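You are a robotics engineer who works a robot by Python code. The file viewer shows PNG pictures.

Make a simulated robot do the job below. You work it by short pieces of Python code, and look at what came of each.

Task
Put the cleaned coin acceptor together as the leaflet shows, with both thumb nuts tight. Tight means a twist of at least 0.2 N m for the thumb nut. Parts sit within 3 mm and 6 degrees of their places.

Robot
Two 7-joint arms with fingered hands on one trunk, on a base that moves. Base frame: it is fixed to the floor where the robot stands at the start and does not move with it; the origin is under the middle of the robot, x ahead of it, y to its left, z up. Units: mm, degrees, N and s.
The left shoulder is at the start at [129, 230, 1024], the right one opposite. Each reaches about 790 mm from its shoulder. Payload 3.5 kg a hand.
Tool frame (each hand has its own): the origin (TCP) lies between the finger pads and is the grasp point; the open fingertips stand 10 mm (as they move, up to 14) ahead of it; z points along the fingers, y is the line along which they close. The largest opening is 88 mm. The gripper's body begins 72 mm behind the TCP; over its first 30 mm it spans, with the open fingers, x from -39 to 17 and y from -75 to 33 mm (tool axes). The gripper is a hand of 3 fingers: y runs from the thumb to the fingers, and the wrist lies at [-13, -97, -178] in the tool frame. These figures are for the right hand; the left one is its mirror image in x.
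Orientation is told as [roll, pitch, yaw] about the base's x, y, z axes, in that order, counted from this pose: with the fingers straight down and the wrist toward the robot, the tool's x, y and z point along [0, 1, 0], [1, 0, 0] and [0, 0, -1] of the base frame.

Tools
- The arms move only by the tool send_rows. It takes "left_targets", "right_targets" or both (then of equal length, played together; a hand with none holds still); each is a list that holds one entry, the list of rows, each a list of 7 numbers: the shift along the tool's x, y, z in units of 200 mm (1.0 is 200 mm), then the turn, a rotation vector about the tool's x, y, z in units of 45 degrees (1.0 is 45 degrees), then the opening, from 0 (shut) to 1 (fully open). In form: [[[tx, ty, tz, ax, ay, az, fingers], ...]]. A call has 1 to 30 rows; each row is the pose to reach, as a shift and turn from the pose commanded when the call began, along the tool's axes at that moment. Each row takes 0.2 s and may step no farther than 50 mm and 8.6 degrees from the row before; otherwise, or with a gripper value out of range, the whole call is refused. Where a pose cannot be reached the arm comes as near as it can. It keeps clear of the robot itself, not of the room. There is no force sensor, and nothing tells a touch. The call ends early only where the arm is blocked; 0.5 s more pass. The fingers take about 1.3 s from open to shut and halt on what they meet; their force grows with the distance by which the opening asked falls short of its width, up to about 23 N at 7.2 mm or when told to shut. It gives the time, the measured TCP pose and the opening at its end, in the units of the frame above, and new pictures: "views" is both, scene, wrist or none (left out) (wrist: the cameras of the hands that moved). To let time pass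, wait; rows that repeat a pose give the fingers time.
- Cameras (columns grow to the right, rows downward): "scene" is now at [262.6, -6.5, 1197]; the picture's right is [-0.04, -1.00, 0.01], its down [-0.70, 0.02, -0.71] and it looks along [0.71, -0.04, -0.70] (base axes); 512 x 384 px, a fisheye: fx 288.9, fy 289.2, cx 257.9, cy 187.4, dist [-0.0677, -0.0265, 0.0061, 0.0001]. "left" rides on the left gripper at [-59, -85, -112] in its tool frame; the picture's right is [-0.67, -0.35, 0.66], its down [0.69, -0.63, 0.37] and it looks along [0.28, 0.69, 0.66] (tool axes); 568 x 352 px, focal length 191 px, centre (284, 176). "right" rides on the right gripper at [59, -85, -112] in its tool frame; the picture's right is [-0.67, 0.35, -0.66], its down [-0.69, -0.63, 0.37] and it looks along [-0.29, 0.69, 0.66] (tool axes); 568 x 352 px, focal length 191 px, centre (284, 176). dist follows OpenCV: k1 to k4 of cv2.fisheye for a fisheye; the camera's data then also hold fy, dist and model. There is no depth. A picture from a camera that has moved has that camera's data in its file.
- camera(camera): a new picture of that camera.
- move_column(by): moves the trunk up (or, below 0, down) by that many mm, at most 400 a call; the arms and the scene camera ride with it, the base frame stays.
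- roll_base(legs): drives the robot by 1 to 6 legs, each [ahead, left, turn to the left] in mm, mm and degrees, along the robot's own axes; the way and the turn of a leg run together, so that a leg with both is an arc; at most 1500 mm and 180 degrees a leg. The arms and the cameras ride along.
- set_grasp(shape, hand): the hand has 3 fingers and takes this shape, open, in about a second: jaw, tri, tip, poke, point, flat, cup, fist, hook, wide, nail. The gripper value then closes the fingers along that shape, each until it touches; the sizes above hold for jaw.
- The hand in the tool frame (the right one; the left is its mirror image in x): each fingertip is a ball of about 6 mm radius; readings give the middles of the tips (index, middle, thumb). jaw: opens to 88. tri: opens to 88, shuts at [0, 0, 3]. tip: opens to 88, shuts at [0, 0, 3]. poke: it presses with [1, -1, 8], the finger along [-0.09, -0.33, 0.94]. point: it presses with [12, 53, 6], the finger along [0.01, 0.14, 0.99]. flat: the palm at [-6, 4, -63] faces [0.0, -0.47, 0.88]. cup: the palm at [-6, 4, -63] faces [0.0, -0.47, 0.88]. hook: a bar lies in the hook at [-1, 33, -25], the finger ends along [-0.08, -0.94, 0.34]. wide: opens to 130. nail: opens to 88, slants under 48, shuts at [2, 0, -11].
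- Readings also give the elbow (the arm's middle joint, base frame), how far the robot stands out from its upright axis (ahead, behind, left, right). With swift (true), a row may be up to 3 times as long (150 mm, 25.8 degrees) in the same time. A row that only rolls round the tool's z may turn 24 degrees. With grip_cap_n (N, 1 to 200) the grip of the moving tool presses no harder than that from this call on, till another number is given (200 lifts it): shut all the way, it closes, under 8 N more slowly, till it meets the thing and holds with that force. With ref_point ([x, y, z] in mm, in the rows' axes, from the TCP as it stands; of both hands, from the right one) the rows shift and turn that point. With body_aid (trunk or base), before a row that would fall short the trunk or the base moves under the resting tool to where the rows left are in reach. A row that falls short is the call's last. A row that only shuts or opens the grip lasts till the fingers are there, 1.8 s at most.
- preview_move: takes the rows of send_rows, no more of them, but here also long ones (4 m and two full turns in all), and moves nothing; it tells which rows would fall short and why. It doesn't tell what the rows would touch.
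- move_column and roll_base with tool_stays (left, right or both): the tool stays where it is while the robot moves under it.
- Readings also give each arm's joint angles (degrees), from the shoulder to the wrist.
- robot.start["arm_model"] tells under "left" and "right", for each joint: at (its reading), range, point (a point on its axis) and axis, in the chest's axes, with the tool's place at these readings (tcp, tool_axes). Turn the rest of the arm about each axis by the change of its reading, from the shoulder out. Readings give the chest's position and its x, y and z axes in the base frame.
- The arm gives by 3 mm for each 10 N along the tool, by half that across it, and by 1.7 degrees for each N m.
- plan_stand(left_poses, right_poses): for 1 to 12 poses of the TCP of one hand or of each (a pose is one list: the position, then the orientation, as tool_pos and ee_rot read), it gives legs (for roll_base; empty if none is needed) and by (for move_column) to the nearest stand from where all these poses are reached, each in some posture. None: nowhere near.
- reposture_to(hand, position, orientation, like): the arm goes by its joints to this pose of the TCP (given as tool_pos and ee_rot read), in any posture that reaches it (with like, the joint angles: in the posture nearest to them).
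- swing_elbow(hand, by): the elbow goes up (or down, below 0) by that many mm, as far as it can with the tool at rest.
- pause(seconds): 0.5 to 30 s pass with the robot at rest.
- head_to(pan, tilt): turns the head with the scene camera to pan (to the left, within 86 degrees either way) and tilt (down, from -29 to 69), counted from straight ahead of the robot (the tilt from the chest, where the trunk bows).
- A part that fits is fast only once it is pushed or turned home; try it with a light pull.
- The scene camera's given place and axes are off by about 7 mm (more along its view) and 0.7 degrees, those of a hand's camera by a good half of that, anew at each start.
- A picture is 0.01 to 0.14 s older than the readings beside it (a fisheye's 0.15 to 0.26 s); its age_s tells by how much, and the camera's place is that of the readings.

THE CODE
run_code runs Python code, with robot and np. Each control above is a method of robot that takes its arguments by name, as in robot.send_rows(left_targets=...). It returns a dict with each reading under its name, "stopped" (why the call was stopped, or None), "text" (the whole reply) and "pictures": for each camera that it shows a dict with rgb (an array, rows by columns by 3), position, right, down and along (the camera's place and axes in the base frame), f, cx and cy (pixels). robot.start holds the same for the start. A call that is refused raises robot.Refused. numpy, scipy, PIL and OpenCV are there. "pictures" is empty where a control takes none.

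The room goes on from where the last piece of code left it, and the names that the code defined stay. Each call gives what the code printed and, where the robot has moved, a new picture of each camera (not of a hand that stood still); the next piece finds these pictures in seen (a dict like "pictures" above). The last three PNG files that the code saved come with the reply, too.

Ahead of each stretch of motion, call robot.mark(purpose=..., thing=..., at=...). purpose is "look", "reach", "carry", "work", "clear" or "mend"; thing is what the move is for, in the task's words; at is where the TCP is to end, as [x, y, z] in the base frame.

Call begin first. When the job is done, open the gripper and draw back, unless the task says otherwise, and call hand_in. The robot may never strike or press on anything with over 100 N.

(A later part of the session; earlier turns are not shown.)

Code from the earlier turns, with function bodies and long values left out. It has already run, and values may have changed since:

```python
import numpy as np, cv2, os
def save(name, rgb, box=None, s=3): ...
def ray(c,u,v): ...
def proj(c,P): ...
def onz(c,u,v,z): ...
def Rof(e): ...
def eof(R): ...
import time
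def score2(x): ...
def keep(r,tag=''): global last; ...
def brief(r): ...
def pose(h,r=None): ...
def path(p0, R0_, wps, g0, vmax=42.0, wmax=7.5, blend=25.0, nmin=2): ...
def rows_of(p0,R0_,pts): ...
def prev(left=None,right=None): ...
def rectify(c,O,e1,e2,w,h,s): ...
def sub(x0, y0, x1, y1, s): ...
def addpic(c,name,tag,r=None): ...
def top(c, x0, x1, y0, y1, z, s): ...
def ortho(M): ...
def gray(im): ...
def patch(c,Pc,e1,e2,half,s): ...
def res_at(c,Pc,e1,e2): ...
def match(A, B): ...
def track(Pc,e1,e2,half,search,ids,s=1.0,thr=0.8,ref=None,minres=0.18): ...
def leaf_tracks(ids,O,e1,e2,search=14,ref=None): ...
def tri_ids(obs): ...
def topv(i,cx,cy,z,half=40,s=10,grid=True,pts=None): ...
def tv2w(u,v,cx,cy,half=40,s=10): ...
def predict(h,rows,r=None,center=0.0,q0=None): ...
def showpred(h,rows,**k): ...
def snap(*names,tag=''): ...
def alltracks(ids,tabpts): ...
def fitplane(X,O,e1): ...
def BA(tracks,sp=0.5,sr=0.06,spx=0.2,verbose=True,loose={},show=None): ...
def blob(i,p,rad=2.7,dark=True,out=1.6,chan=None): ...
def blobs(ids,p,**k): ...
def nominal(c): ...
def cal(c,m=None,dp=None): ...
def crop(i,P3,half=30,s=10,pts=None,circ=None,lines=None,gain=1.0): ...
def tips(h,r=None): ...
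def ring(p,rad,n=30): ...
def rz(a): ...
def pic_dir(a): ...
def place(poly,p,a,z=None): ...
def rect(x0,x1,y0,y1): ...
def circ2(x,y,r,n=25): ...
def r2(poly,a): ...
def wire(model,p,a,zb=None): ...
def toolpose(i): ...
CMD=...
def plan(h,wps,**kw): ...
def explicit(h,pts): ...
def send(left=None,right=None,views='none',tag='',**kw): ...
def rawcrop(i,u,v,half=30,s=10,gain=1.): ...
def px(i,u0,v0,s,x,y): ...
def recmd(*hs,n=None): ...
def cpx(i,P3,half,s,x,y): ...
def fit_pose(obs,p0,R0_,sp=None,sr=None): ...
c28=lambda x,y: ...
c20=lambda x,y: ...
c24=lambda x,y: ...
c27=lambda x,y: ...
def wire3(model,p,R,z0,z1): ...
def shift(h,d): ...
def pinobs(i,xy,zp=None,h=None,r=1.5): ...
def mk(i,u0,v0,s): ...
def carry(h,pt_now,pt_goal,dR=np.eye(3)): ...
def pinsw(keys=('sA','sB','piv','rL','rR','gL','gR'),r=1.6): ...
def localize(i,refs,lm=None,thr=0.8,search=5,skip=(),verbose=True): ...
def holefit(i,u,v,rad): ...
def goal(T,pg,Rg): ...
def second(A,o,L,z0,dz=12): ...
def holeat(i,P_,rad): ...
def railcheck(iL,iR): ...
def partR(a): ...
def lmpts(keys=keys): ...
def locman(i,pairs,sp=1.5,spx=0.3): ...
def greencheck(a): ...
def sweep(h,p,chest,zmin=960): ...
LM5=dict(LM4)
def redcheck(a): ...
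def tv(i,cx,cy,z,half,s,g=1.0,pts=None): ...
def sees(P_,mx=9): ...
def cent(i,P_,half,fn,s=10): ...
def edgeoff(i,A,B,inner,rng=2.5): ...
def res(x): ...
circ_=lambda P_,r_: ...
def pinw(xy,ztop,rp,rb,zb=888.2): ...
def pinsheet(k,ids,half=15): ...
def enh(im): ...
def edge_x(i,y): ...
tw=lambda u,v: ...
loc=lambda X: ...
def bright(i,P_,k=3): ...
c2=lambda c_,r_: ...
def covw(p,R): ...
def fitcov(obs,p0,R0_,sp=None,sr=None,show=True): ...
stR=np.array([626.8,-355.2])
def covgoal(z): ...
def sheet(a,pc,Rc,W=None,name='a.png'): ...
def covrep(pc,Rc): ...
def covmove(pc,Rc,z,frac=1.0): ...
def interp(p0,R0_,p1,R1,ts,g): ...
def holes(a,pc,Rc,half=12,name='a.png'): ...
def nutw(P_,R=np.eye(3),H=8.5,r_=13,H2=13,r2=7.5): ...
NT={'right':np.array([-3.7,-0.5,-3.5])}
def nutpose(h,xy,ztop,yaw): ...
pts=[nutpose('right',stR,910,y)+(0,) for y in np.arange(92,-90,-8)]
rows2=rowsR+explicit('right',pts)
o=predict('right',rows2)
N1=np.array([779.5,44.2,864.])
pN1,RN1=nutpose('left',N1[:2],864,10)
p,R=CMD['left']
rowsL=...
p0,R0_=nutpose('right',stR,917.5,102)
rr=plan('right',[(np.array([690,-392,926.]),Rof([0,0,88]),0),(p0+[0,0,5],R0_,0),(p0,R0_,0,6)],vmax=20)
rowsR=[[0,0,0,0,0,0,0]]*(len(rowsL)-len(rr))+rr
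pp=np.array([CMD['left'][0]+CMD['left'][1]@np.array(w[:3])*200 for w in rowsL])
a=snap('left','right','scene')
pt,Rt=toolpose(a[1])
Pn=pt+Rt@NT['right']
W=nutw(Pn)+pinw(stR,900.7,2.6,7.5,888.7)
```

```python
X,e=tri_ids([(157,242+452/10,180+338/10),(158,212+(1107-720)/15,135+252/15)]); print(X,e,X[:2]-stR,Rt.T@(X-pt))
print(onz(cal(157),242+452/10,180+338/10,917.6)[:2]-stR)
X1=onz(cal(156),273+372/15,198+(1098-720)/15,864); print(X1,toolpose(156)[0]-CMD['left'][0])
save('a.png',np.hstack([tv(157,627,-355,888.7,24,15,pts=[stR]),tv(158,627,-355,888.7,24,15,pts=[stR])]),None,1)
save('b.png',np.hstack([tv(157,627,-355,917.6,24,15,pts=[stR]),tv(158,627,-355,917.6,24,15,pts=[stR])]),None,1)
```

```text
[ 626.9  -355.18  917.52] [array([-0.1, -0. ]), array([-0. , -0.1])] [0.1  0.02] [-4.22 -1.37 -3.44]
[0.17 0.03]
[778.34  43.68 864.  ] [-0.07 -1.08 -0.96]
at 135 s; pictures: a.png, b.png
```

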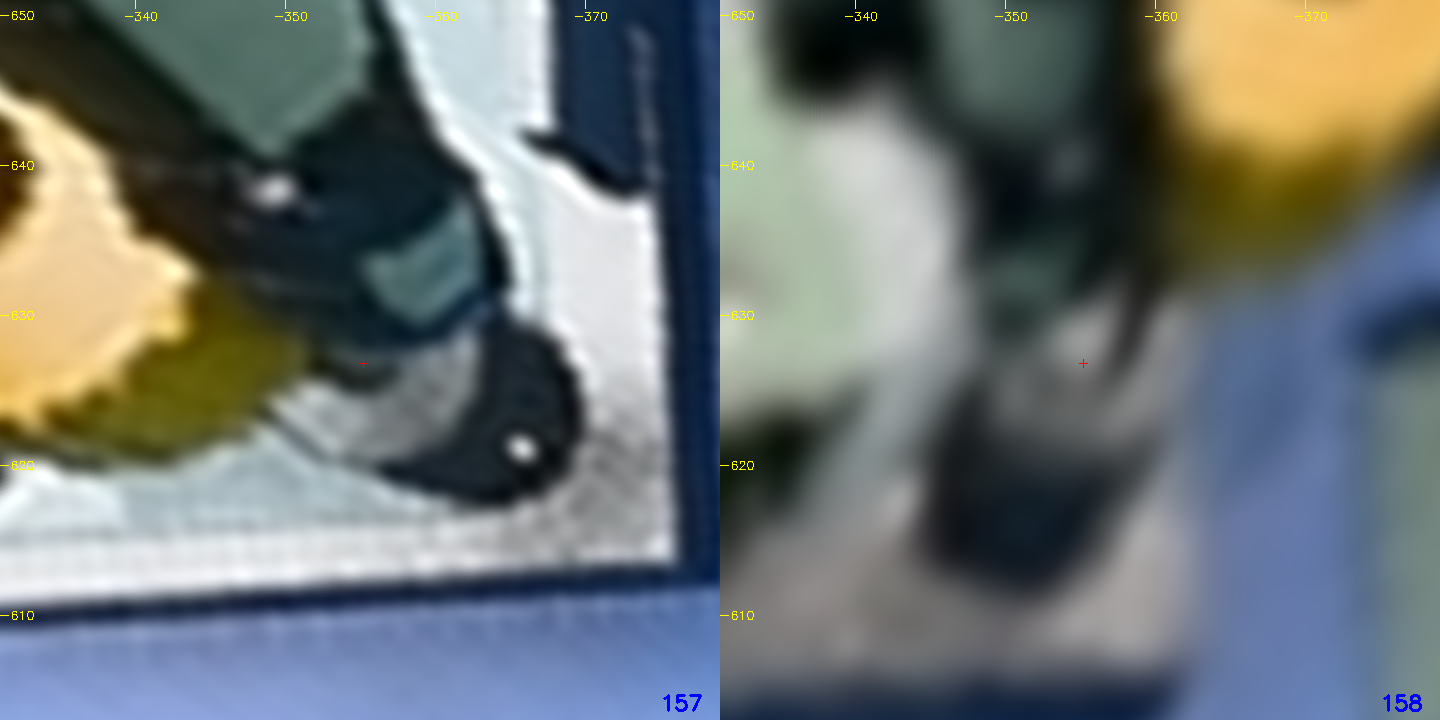

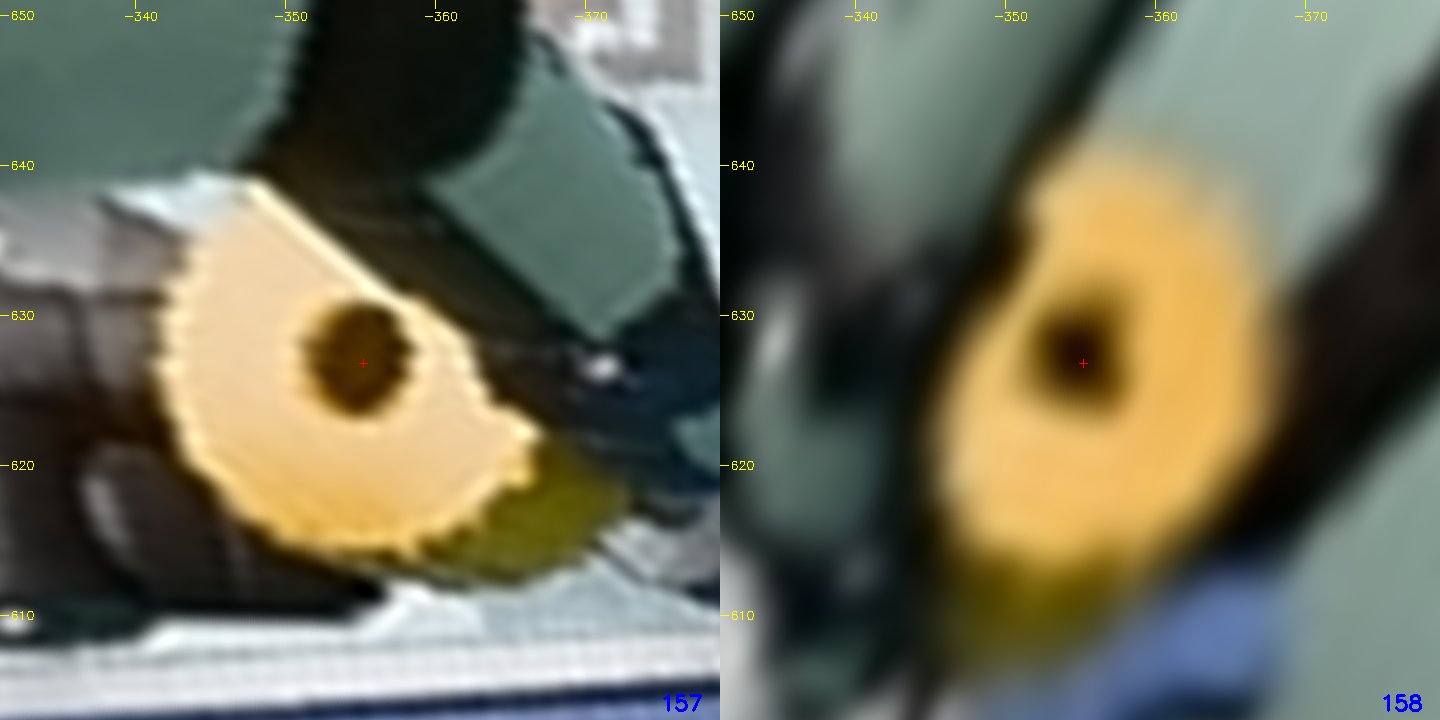

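```python
NT['right']=np.array([-4.0,-1.0,-3.5]); NT['left']=np.array([3.2,-0.3,-2.3])
p,R=CMD['right']; d=np.array([0,-0.6,0])
rowsR=explicit('right',[(p+d+[0,0,-1.5],R,0),(p+d+[0,0,-3.3],R,0),(p+d+[0,0,-5],R,0),(p+d+[0,0,-6.5],R,0),(p+d+[0,0,-6.5],R,0)])
N1=np.array([778.7,44.3,864.]); pN1,RN1=nutpose('left',N1[:2],864,10)
rowsL=explicit('left',[(pN1+[0,0,12],RN1,0.5),(pN1+[0,0,4],RN1,0.45),(pN1+[0,0,0.5],RN1,0.42),(pN1,RN1,0.40),(pN1,RN1,0.0)])
robot.mark(purpose='work',thing='thumb nut (front stud); left hand grips the other nut',at=(p+[0,0,-6.5]).round().tolist())
r=send(left=rowsL,right=rowsR,grip_cap_n=16)
time.sleep(0.3)
a=snap('left','right','scene')
localize(a[1],[157],LM5,thr=0.7); localize(a[2],[158],LM5,verbose=False)
pt,Rt=toolpose(a[1]); Pn=pt+Rt@NT['right']; print('nut',Pn,Pn[:2]-stR)
W=nutw(Pn)
save('a.png',np.vstack([np.hstack([crop(a[1],Pn-[0,0,6],30,12,lines=W),crop(a[2],Pn-[0,0,6],24,15,lines=W)]),np.hstack([crop(a[0],N1,24,15,gain=1.2,lines=nutw(N1)),crop(a[1],Pn-[0,0,6],30,12)])]),None,1)
```

```text
t 137.9 stopped None chest [185.3, -165.6, 994.8]
  left cmd [779.6  41.2 861.7] [ 0.  0. 10.] read-cmd [-0.8 -0.6 -0.5] [-0.02  0.1  -0.1 ] gap 16.1 elb [490.4, 238.8, 958.3] 
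    q [85.9, 56.2, -43.9, 94.8, 85.1, -108.5, 92.9] tips [[-4.7, 12.7, 3.1], [9.8, 14.9, 2.8], [0.0, -14.6, 2.1]]
  right cmd [ 623.1 -356.1  907.5] [  0.   0. 102.] read-cmd [-0.9  0.2 -0.5] [0.1  0.02 0.  ] gap 16.6 elb [439.5, -629.9, 1018.9] 
    q [89.0, 76.8, -48.6, 100.8, 155.9, -97.9, -24.2] tips [[4.3, 11.6, 3.4], [-8.9, 15.4, 3.1], [-0.2, -15.8, 1.8]]
snap {'left': 159, 'right': 160, 'scene': 161}
160 right dp [-0.15  0.07 -0.17  0.01  0.    0.01] {'tabR': 0.1, 'bFL': 0.1, 'bFR': 0.2, 'pFR': 0.1, 'long': 0.1, 'pFL': 0.1, 'pivh': 1.1}
   tool [ 622.09 -356.21  907.03] [ -0.    -0.15 102.03] tool-cmd [-0.98 -0.13 -0.47]
nut [ 626.22 -356.37  910.52] [-0.58 -1.17]
at 138 s; pictures: scene, right, left, a.png
```

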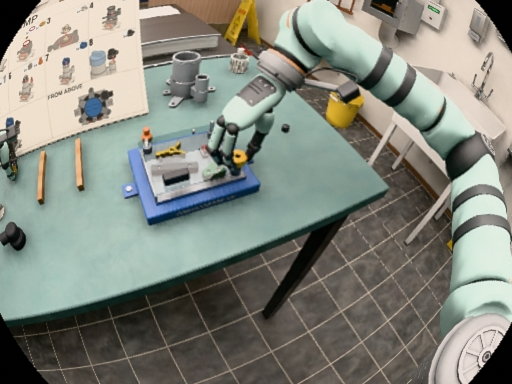

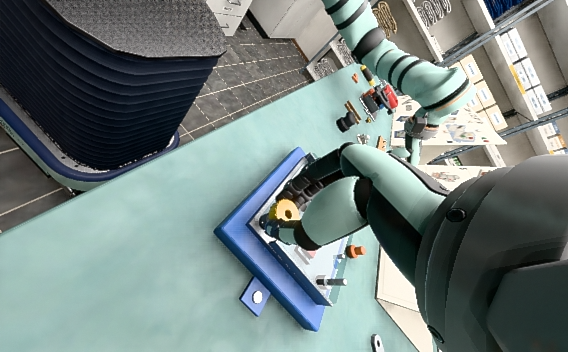

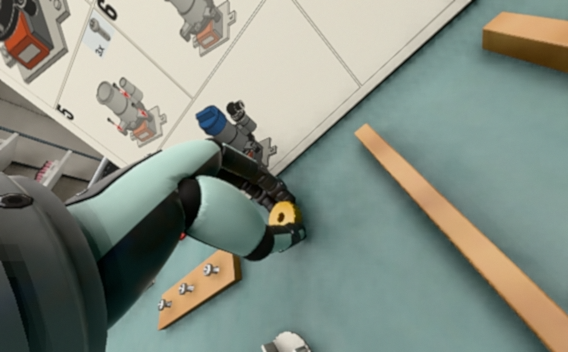

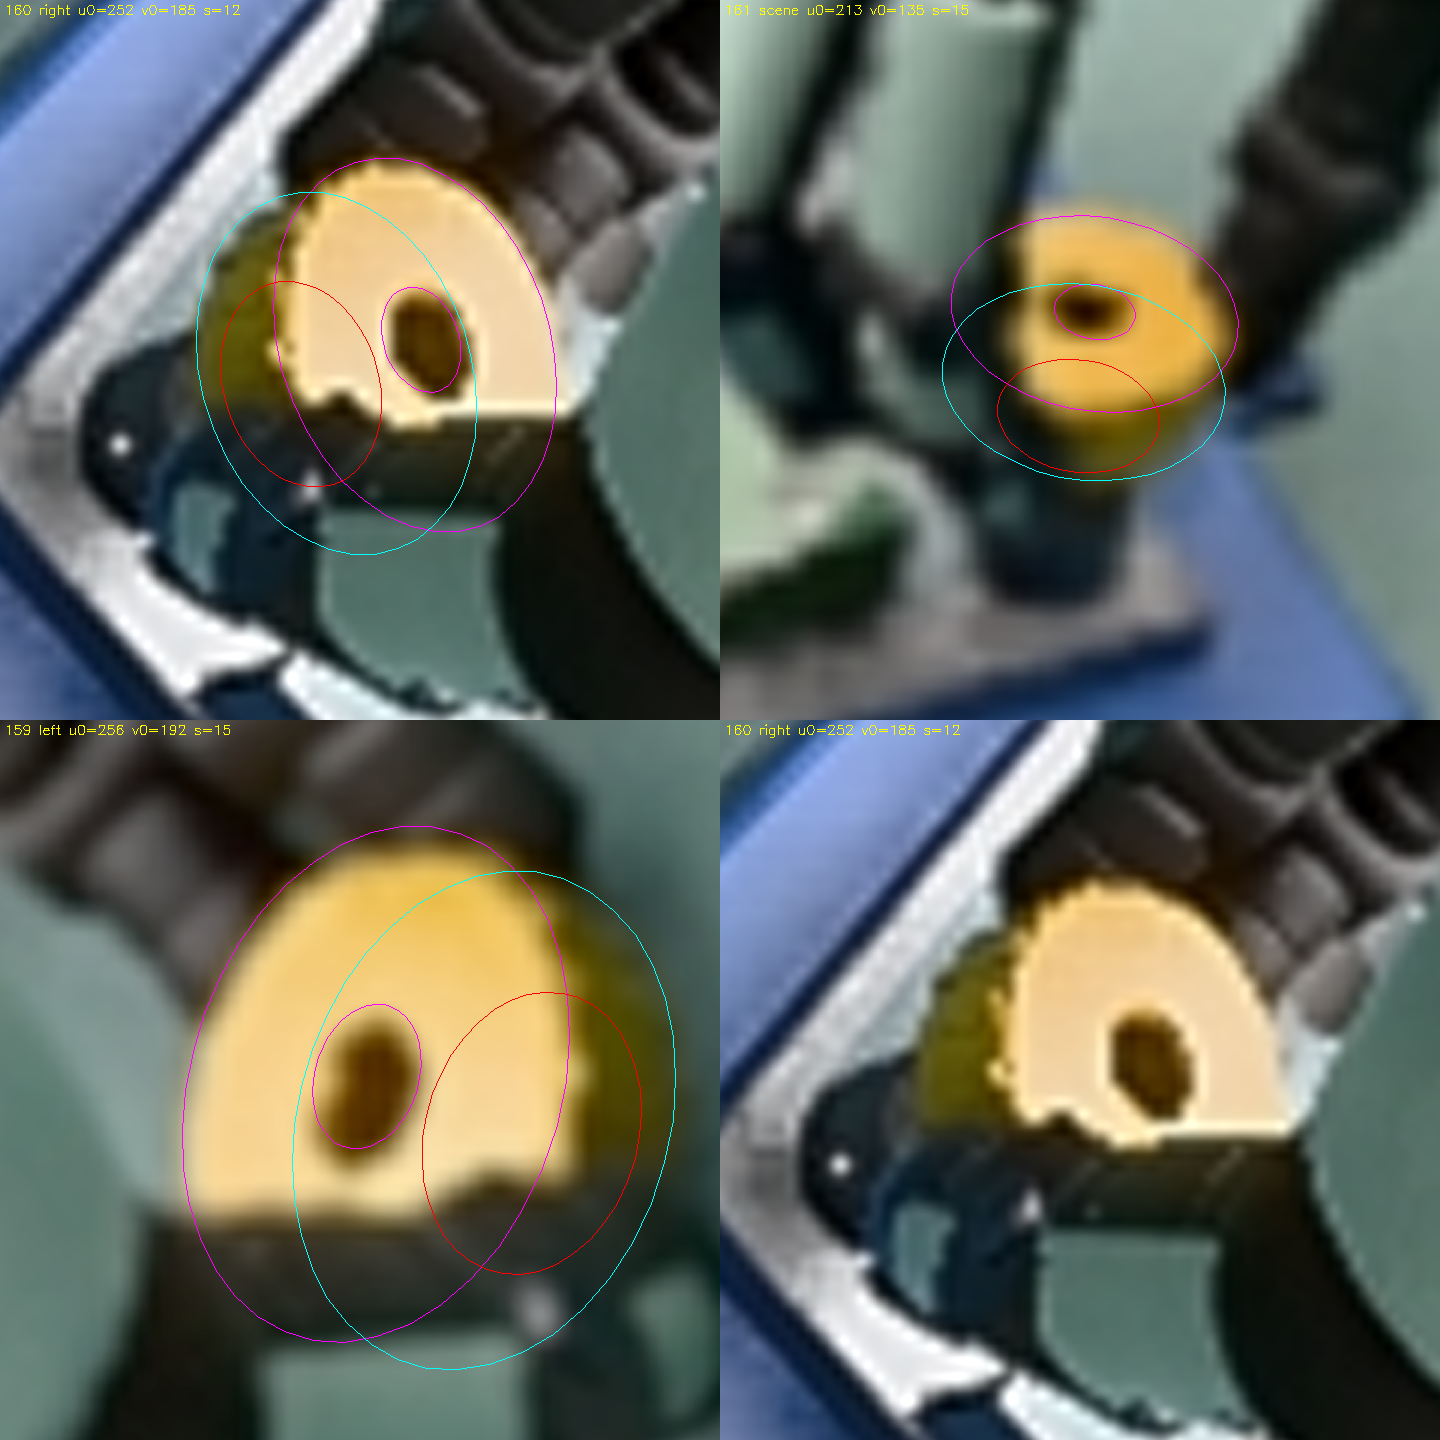

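```python
p,R=CMD['right']; pl,Rl=CMD['left']
rowsR=explicit('right',[(p+[0.2,0.2,-1],R,0),(p+[0.4,0.4,-2.2],R,0),(p+[0.4,0.4,-3.2],R,0)])
rowsL=explicit('left',[(pl+[0,0,4],Rl,0),(pl+[-1,-1,12],Rl,0),(pl+[-4,-5,24],Rl,0)])
r=send(left=rowsL,right=rowsR,grip_cap_n=16)
time.sleep(0.3)
a=snap('left','right','scene')
localize(a[1],[160,157],LM5,thr=0.7); localize(a[2],[161,158],LM5,verbose=False)
def nuthole(i,h,half=6):
    pt,Rt=toolpose(i); c=cal(i); u,v=proj(c,pt+Rt@NT[h])[0]; s_=8; u0,v0=u-half,v-half
    im=cv2.warpAffine(np.ascontiguousarray(c['rgb']),np.array([[s_,0,-u0*s_],[0,s_,-v0*s_]],float),(2*half*s_,2*half*s_),flags=cv2.INTER_CUBIC).astype(float).mean(2)
    m=(im<(im.min()+np.percentile(im,70))/2).astype(np.uint8); n,lab,st,cen=cv2.connectedComponentsWithStats(m)
    k=1+np.argmin(np.linalg.norm(cen[1:]-half*s_,axis=1)+1e3*(st[1:,4]<100)); return (i,u0+cen[k][0]/s_,v0+cen[k][1]/s_)
for i in (154,157,160,a[1]): print(nuthole(i,'right'))
for i in (159,a[0]): print(nuthole(i,'left'))
pt,Rt=toolpose(a[1]); Pn=pt+Rt@NT['right']; print('nut',Pn,Pn[:2]-stR)
W=nutw(Pn); pt2,Rt2=toolpose(a[0]); Pl=pt2+Rt2@NT['left']
save('a.png',np.vstack([np.hstack([crop(a[1],Pn-[0,0,6],30,12,lines=W),crop(a[2],Pn-[0,0,6],24,15,lines=W)]),np.hstack([crop(a[0],Pl,24,15,gain=1.2,lines=nutw(Pl)),crop(a[1],Pn-[0,0,6],30,12)])]),None,1)
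```

```text
t 139.0 stopped None chest [184.2, -164.8, 996.3]
  left cmd [775.6  36.2 885.7] [ 0.  0. 10.] read-cmd [0.1 0.9 0.8] [-0.02  0.1  -0.1 ] gap 15.8 elb [493.1, 236.9, 970.7] 
    q [88.8, 56.5, -43.9, 94.8, 88.6, -111.7, 94.5] tips [[-4.7, 12.7, 3.1], [9.0, 15.0, 3.3], [0.0, -14.6, 2.1]]
  right cmd [ 623.5 -355.7  904.3] [  0.   0. 102.] read-cmd [-0.9  0.6  2.5] [ 0.22 -0.06 -0.  ] gap 17.0 elb [435.9, -626.9, 1018.5] 
    q [88.9, 76.6, -48.5, 100.7, 155.7, -97.8, -24.3] tips [[4.3, 11.6, 3.4], [-9.1, 14.0, 3.0], [-0.2, -15.8, 1.8]]
snap {'left': 162, 'right': 163, 'scene': 164}
163 right dp [-0.81 -0.06 -0.27 -0.02 -0.01  0.02] {'tabR': 0.1, 'bFL': 0.2, 'bFR': 0.1, 'pFR': 0.0, 'long': 0.1, 'stL': 0.2, 'bBL': 1.1, 'pFL': 0.1, 'knob': 0.2, 'stRtop': 0.2, 'bossR': 0.1, 'gRh': 0.1, 'rRh': 0.4}
   tool [ 621.99 -355.85  906.29] [ -0.07  -0.17 102.  ] tool-cmd [-1.48 -0.17  1.99]
(154, np.float64(286.83571670529165), np.float64(212.63512984705613))
(157, np.float64(287.3744974408867), np.float64(213.7123013398622))
(160, np.float64(287.9008509334431), np.float64(213.8303808061689))
(163, np.float64(288.25160411154445), np.float64(213.86491946247097))
(159, np.float64(280.58850566333757), np.float64(217.05407174763425))
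(162, np.float64(280.79160779484044), np.float64(217.5498505949324))
nut [ 626.11 -356.01  909.79] [-0.69 -0.81]
at 139 s; pictures: scene, left, a.png
```

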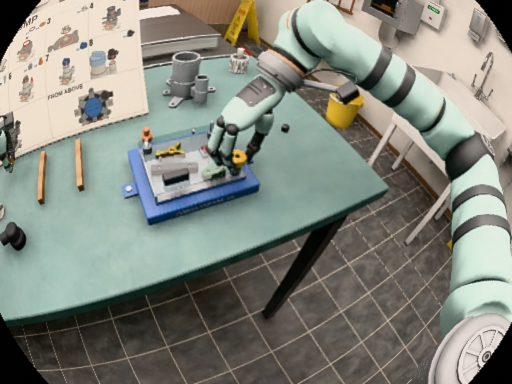

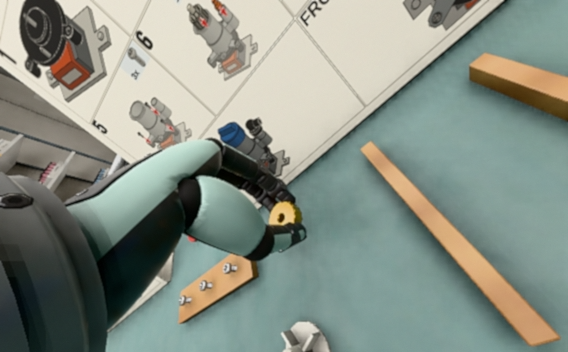

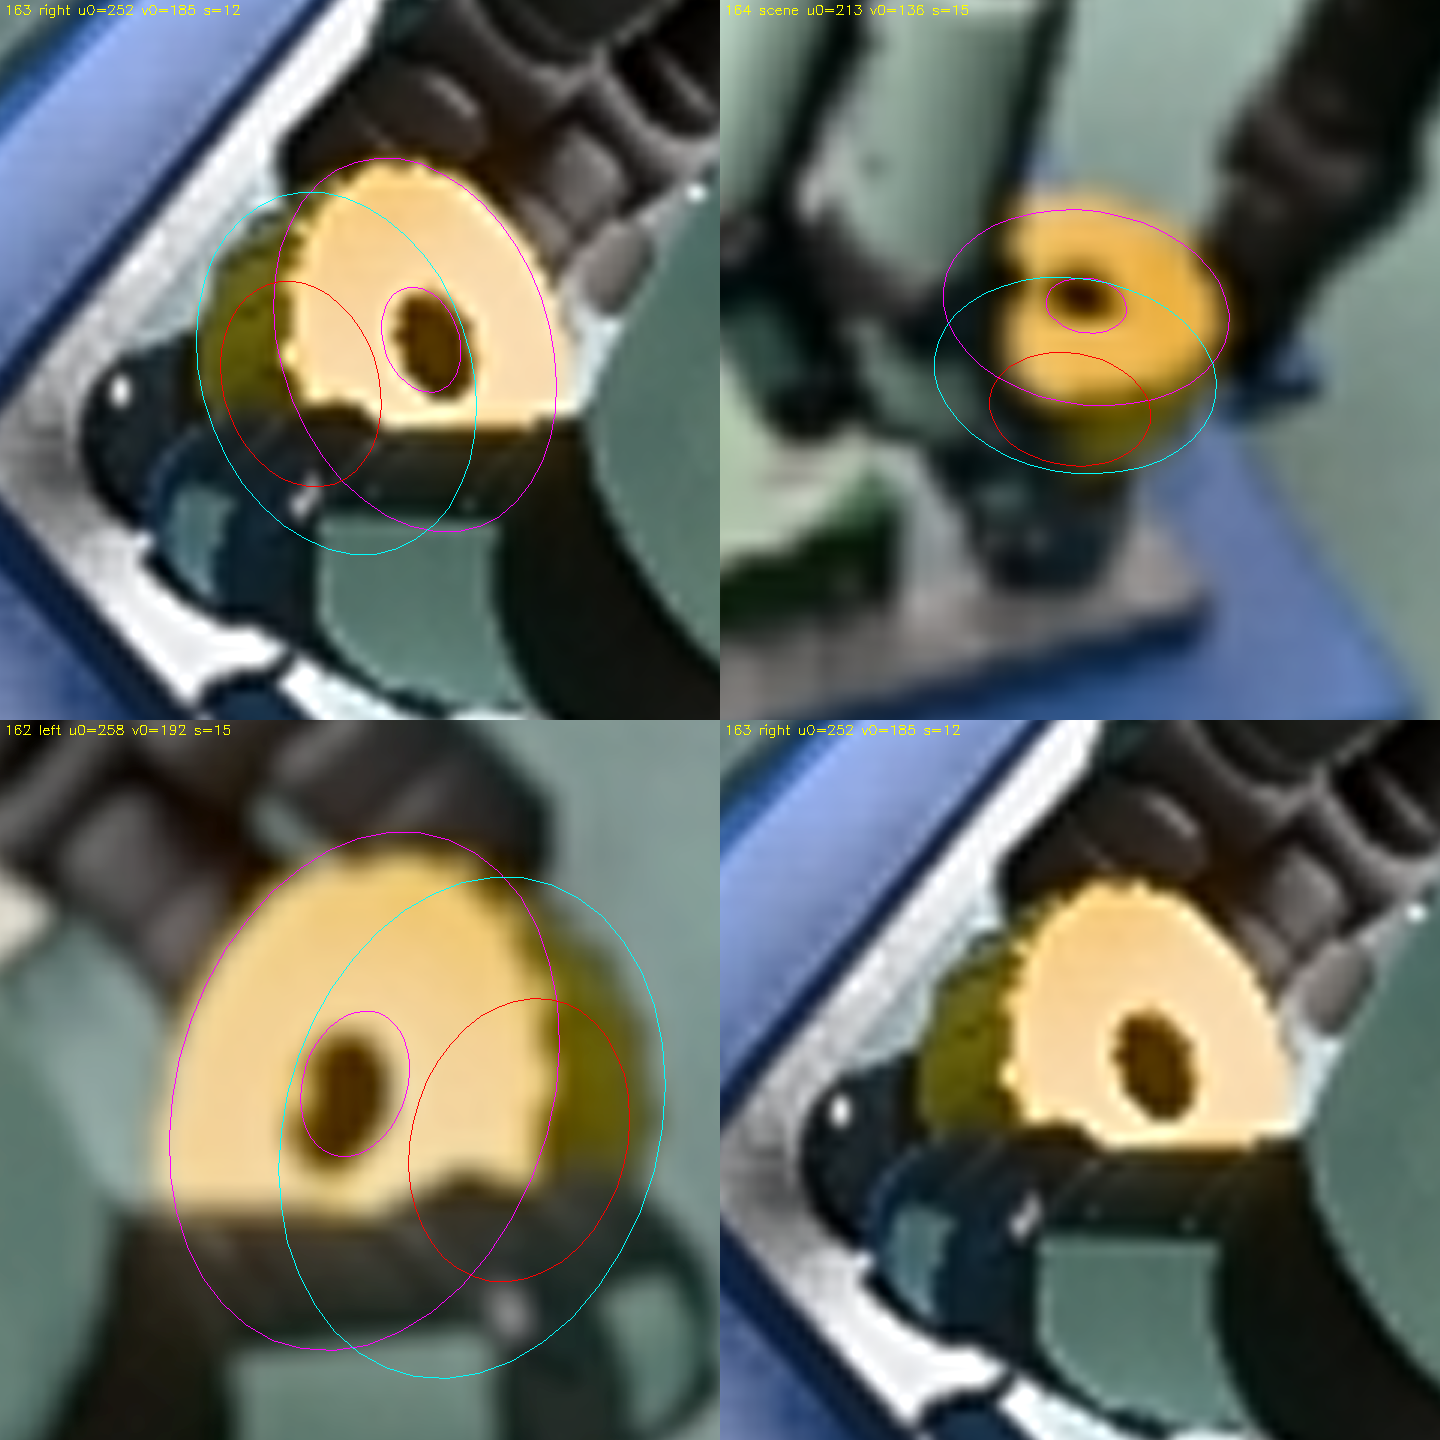

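```python
def nut_in_tool(o,zt):
    pt,Rt=toolpose(o[0]); X=onz(cal(o[0]),o[1],o[2],pt[2]-zt); return Rt.T@(X-pt)
print(nut_in_tool(nuthole(163,'right'),-4.2),nut_in_tool(nuthole(163,'right'),-3.5),nut_in_tool(nuthole(162,'left'),-2.3))
print(tri_ids([nuthole(163,'right'),(164,213+(1085-720)/15,136+299/15)]))
def rollrows(angs,dz=None,g=0): return [[0,0,(dz[k] if dz is not None else 0)/200,0,0,t/45,g] for k,t in enumerate(angs)]
for rows,kw in ((rollrows(np.arange(12,145,12)),dict(ref_point=[-4,-1,0])),(rollrows(np.arange(12,145,12),np.linspace(0,1,12)),dict(ref_point=[-4,-1,0])),(explicit('right',[nutpose('right',stR,908,y)+(0,) for y in np.arange(90,-43,-12)]),{})):
    try: print(robot.preview_move(right_targets=[rows],**kw)['text'])
    except Exception as e: print('ERR',e)
```

```text
[-4.84 -1.2  -4.2 ] [-5.26 -0.65 -3.5 ] [ 4.32 -0.74 -2.3 ]
(array([ 626.82, -356.01,  910.21]), [array([-0.3, -0.1]), array([-0.1, -0.2])])
every row is in reach
right fingertips at the last pose, as now bent (base frame): [[642.0, -359.0, 901.0], [635.0, -370.0, 901.0], [619.0, -343.0, 902.0]]
every row is in reach
right fingertips at the last pose, as now bent (base frame): [[642.0, -359.0, 900.0], [635.0, -370.0, 900.0], [619.0, -343.0, 901.0]]
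every row is in reach
right fingertips at the last pose, as now bent (base frame): [[641.0, -358.0, 902.0], [634.0, -369.0, 902.0], [618.0, -342.0, 903.0]]
at 139 s; pictures: scene
```

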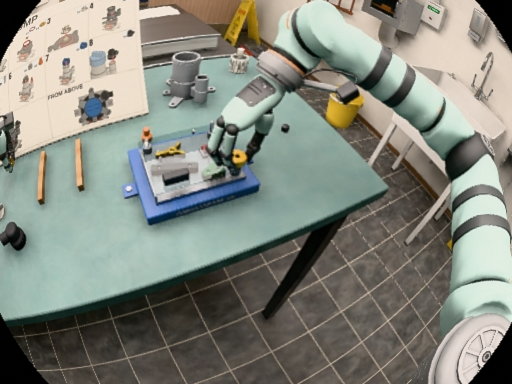

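```python
NT['right']=np.array([-4.6,-1.1,-4.0])
def tcp_at(h,xy,z,yaw,off=None):
    R=Rof([0,0,yaw]); o=NT[h] if off is None else off
    return np.r_[np.asarray(xy)-(R@np.r_[o[0],o[1],0])[:2],z],R
def sweep_pts(h,xy,y0,y1,z0,z1,g,step=12,ease=True,off=None):
    n=int(np.ceil(abs(y1-y0)/step)); ts=np.arange(1,n+1)/n
    return [tcp_at(h,xy,z0+(z1-z0)*t,y0+(y1-y0)*t,off)+(g,) for t in ts]
pts=sweep_pts('right',stR+[0.4,-0.2],102,-42,904.5,904.2,0,12)
try:
    r=send(right=explicit('right',pts),grip_cap_n=16)
except robot.Refused as e: print('refused',e)
```

```text
t 141.9 stopped None chest [184.3, -164.4, 994.9]
  right cmd [ 631.1 -352.7  904.2] [  0.   0. -42.] read-cmd [-0.6 -0.3  1.9] [0.07 0.07 0.  ] gap 16.7 elb [460.8, -570.7, 1113.4] 
    q [125.0, 70.3, -86.3, 124.2, 123.1, -126.5, 164.8] tips [[4.1, 10.8, 3.7], [-9.7, 15.0, 2.7], [-0.1, -16.0, 2.4]]
at 142 s; pictures: scene, right
```

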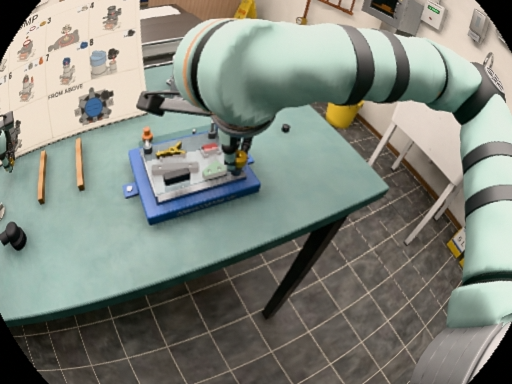

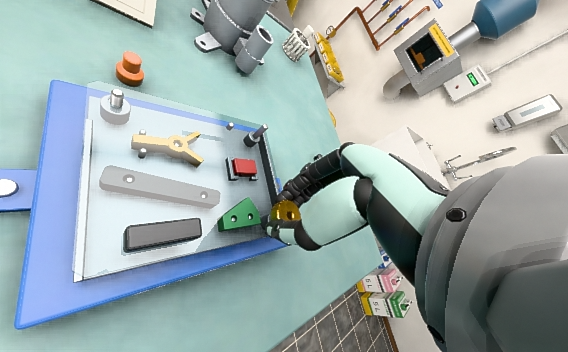

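```python
time.sleep(0.2)
a=snap('right','scene')
localize(a[0],[116,113,110,98,46,154],LM5,thr=0.7); localize(a[1],[164,158,135],LM5,verbose=False)
def nutz(o,xy):
    c=cal(o[0]); d=ray(c,o[1],o[2]); d=np.ravel(d); q=np.asarray(xy)-c['position'][:2]; t=(q@d[:2])/(d[:2]@d[:2]); X=c['position']+t*d; return X,X[:2]-xy
for i in (160,163,a[0]): o=nuthole(i,'right'); print(o,nutz(o,stR))
pt,Rt=toolpose(a[0]); Pn=np.r_[stR,910]
W=nutw(Pn)
save('a.png',np.hstack([crop(a[0],Pn-[0,0,6],30,12,lines=W,gain=1.3),crop(a[1],Pn-[0,0,6],24,15,lines=W)]),None,1)
```

```text
snap {'right': 165, 'scene': 166}
165 right dp [-1.37 -0.57  0.67  0.    0.01 -0.03] {'long': 1.2, 'bBL': 0.1, 'knob': 3.1, 'gLh': 0.1, 'gRh': 0.0, 'rLh': 0.1, 'rRh': 0.0, 'pivh': 0.7, 'sB': 0.6}
   tool [ 631.75 -352.22  904.89] [ -0.03   0.07 -42.01] tool-cmd [0.66 0.49 0.69]
(160, np.float64(287.9034566947675), np.float64(213.80997862925972)) (array([ 627.36, -355.46,  909.89]), array([ 0.56, -0.26]))
(163, np.float64(288.25947464297286), np.float64(213.85489241060003)) (array([ 627.26, -355.41,  909.82]), array([ 0.46, -0.21]))
(165, np.float64(288.9732688011726), np.float64(214.84863335808546)) (array([ 626.7 , -355.22,  909.49]), array([-0.1 , -0.02]))
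at 142 s; pictures: a.png
```

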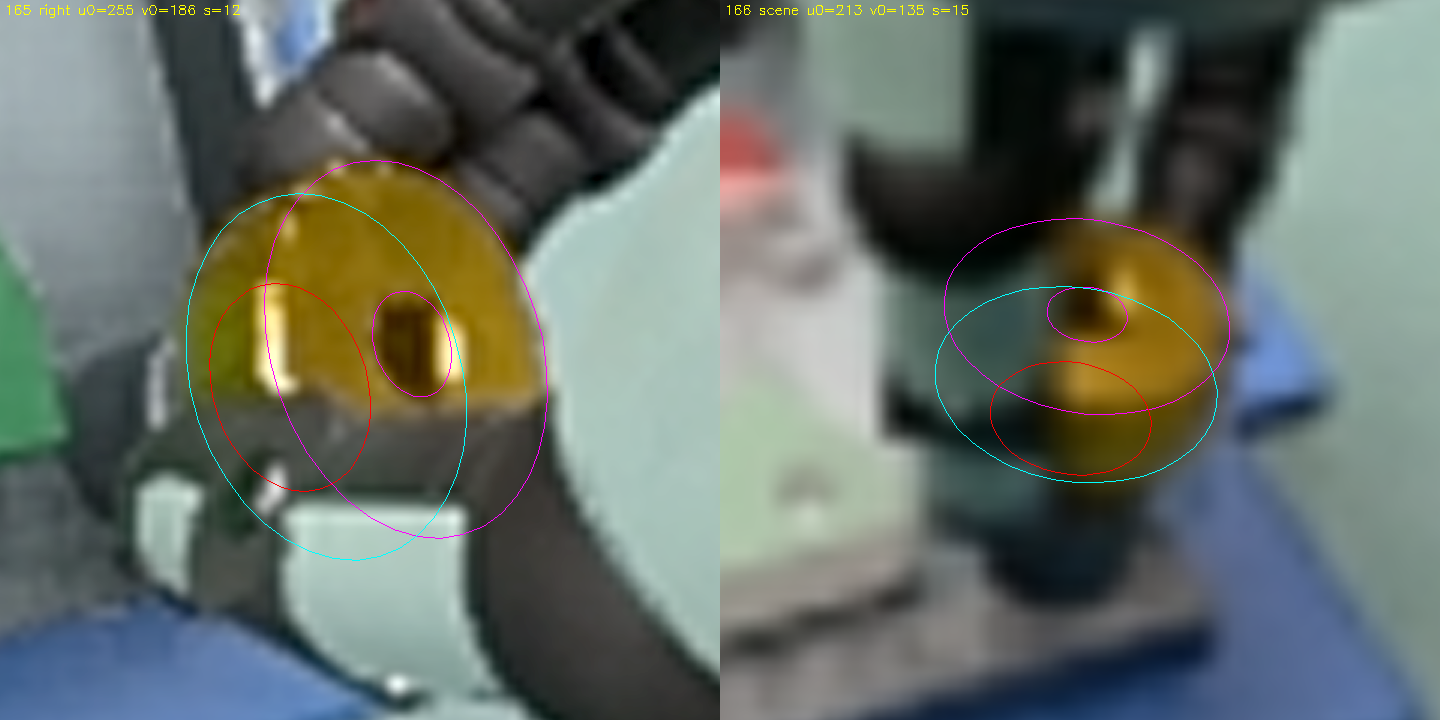

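```python
NA={'right':np.array([-3.6,-0.8,0]),'left':np.array([3.6,-0.6,0])}
def cycle(h,xy,ylo,yhi,znow,zgrip,zend,step=16,gop=0.40):
    o=NA[h]; P_=[]
    P_+=[tcp_at(h,xy,znow+0.5*(zgrip-znow),ylo,o)+(gop,),tcp_at(h,xy,zgrip,ylo+2,o)+(gop,)]
    P_+=sweep_pts(h,xy,ylo+2,yhi-1,zgrip,zgrip,gop,23.9,off=o)
    P_+=[tcp_at(h,xy,zgrip,yhi,o)+(0.2,),tcp_at(h,xy,zgrip-0.2,yhi-0.5,o)+(0,),tcp_at(h,xy,zgrip-0.5,yhi-1.5,o)+(0,)]
    P_+=sweep_pts(h,xy,yhi-1.5,ylo,zgrip-0.7,zend,0,step,off=o)
    return P_
pts=cycle('right',stR+[0.2,-0.1],-42,103,904.2,907.0,905.2); print(len(pts))
r=send(right=explicit('right',pts),grip_cap_n=16)
time.sleep(0.2); a=snap('right','scene'); localize(a[0],[165],LM5,thr=0.7); localize(a[1],[166,164],LM5,verbose=False)
o=nuthole(a[0],'right'); print(o,nutz(o,stR))
save('a.png',np.vstack([np.hstack([crop(165,Pn-[0,0,6],30,12,lines=W,gain=1.3),crop(166,Pn-[0,0,6],24,15,lines=W)]),np.hstack([crop(a[0],Pn-[0,0,6],30,12,lines=W,gain=1.3),crop(a[1],Pn-[0,0,6],24,15,lines=W)])]),None,1)
```

```text
20
t 146.3 stopped None chest [184.9, -162.8, 997.0]
  right cmd [ 630.  -353.2  905.2] [  0.   0. -42.] read-cmd [1.1 0.3 1. ] [-0.2  -0.22  0.1 ] gap 15.9 elb [461.9, -575.3, 1115.1] 
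    q [123.8, 70.3, -85.8, 124.6, 122.5, -126.8, 165.2] tips [[4.3, 11.0, 2.7], [-10.1, 14.4, 4.0], [1.3, -15.7, 2.2]]
snap {'right': 167, 'scene': 168}
167 right dp [-0.75 -0.    0.83  0.01 -0.03 -0.04] {'bFR': 1.2, 'pFR': 1.6, 'long': 0.2, 'stL': 0.0, 'bBL': 0.1, 'pFL': 0.1, 'knob': 0.0, 'stRtop': 1.0, 'bossR': 1.4, 'gLh': 0.2, 'gRh': 0.0, 'rLh': 0.1, 'rRh': 0.0, 'pivh': 0.1, 'sB': 0.1}
   tool [ 631.7  -352.81  905.09] [  0.01  -0.26 -41.87] tool-cmd [ 1.69  0.35 -0.11]
(167, np.float64(287.99938383369624), np.float64(214.9716530030179)) (array([ 626.69, -355.22,  909.11]), array([-0.11, -0.02]))
at 146 s; pictures: scene, a.png
```

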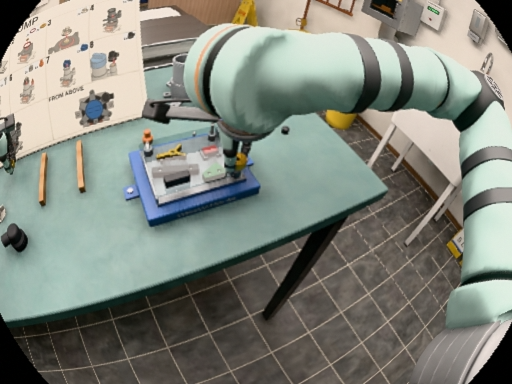

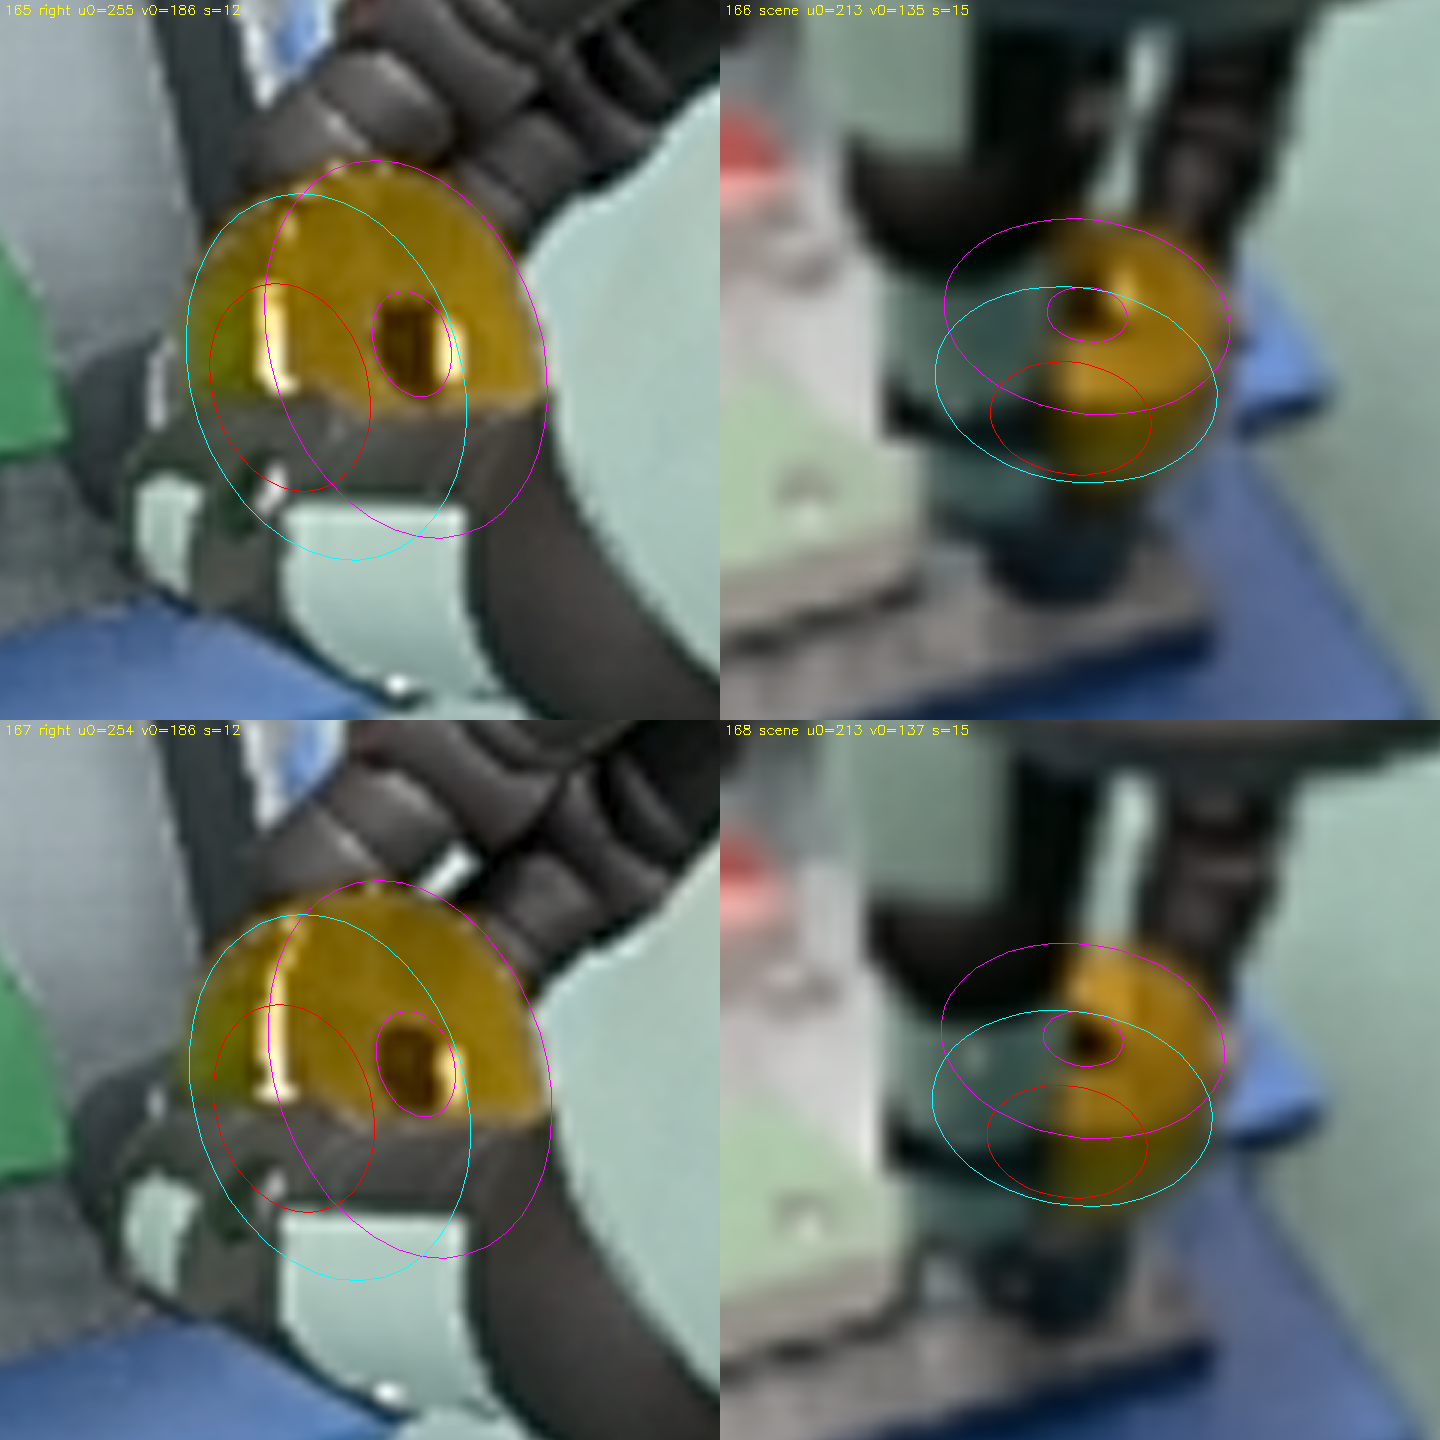

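```python
def segs(h,xy,ylo,yhi,ztop,n,pitch=1.0,gop=0.40,step=20.6,dz=2.4):
    o=NA[h]; S=[]; per=pitch*(yhi-ylo)/360; znow=CMD[h][0][2]
    for k in range(n):
        zg=ztop-k*per-dz
        B=[tcp_at(h,xy,(znow+zg)/2,ylo+0.3,o)+(gop,),tcp_at(h,xy,zg,ylo+5,o)+(gop,)]+sweep_pts(h,xy,ylo+5,yhi,zg,zg,gop,23.9,off=o)
        B[-1]=B[-1][:2]+(0.3,)
        F=[tcp_at(h,xy,zg-0.1,yhi-0.4,o)+(0,),tcp_at(h,xy,zg-0.2,yhi-5,o)+(0,)]+sweep_pts(h,xy,yhi-5,ylo,zg-0.2,zg-0.2-per,0,step,off=o)
        znow=zg-0.2-per; S+=[B,F]
    return S
def runsegs(h,S,cap=16):
    cur=[]
    for s_ in S+[None]:
        if s_ is None or len(cur)+len(s_)>30:
            r=send(**{h:explicit(h,cur)},grip_cap_n=cap); cur=[]
            if r['stopped']: return r
        if s_: cur=cur+s_
    return r
robot.mark(purpose='work',thing='thumb nut (front stud)',at=[627,-355,903])
S=segs('right',stR+[-0.2,-0.1],-42,104,909.1,5); print([len(s_) for s_ in S])
r=runsegs('right',S)
time.sleep(0.2); a=snap('right','scene'); localize(a[0],[167,165],LM5,thr=0.7,skip=('stRtop','bossR','pFR','bFR')); localize(a[1],[168,166],LM5,verbose=False)
o=nuthole(a[0],'right'); print(o,nutz(o,stR))
Pn=np.r_[stR,907.1]; W=nutw(Pn)
save('a.png',np.hstack([crop(a[0],Pn-[0,0,6],30,12,lines=W,gain=1.3),crop(a[1],Pn-[0,0,6],24,15,lines=W)]),None,1)
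```

```text
[8, 9, 8, 9, 8, 9, 8, 9, 8, 9]
t 151.7 stopped None chest [186.4, -164.1, 994.7]
  right cmd [ 622.9 -355.4  906.3] [  0.   0. 104.] read-cmd [ 0.5 -0.4  0.7] [0.19 0.05 0.  ] gap 29.9 elb [443.0, -627.0, 1011.2] 
    q [88.1, 75.6, -46.7, 100.0, 156.9, -100.7, -24.2] tips [[4.3, 19.2, 3.0], [-9.3, 19.7, 4.0], [0.1, -18.8, 1.7]]
t 157.4 stopped None chest [186.2, -163.2, 997.5]
  right cmd [ 629.6 -353.2  905.3] [  0.   0. -42.] read-cmd [ 3.   2.3 -0.1] [ 0.02 -0.42 -0.1 ] gap 14.6 elb [466.6, -572.4, 1113.0] 
    q [123.1, 70.1, -84.7, 124.5, 122.8, -127.7, 165.9] tips [[6.2, 6.9, 3.0], [-9.2, 13.7, 3.7], [1.8, -15.5, 2.2]]
t 162.8 stopped None chest [184.9, -165.2, 996.1]
  right cmd [ 622.9 -355.4  905.1] [  0.   0. 104.] read-cmd [ 1.  -0.6 -1.1] [0.29 0.07 0.3 ] gap 28.6 elb [442.4, -626.0, 1006.2] 
    q [86.2, 74.4, -44.7, 99.7, 156.1, -101.9, -23.5] tips [[5.4, 18.7, 3.2], [-9.1, 18.6, 2.6], [1.4, -18.0, 2.5]]
t 165.1 stopped None chest [184.8, -163.6, 995.7]
  right cmd [ 629.6 -353.2  904.5] [  0.   0. -42.] read-cmd [0.3 2.  0.6] [ 0.44 -0.26 -0.3 ] gap 20.3 elb [464.6, -573.4, 1111.8] 
    q [122.9, 70.3, -84.3, 124.6, 123.2, -127.7, 166.3] tips [[5.0, 12.7, 2.1], [-9.1, 15.9, 2.4], [0.4, -14.4, 2.1]]
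snap {'right': 169, 'scene': 170}
169 right dp [-0.54 -0.06  0.86 -0.   -0.   -0.02] {'long': 0.1, 'stL': 0.1, 'bBL': 0.1, 'pFL': 0.0, 'knob': 0.1, 'gLh': 0.4, 'gRh': 0.1, 'rLh': 0.2, 'rRh': 0.0, 'pivh': 0.1, 'sB': 0.1}
   tool [ 630.53 -351.37  904.19] [  0.48   0.14 -42.27] tool-cmd [ 0.92  1.79 -0.28]
(169, np.float64(288.4522407286111), np.float64(213.5557069240433)) (array([ 626.76, -355.21,  907.58]), array([-0.04, -0.01]))
at 165 s; pictures: scene, right, a.png
```

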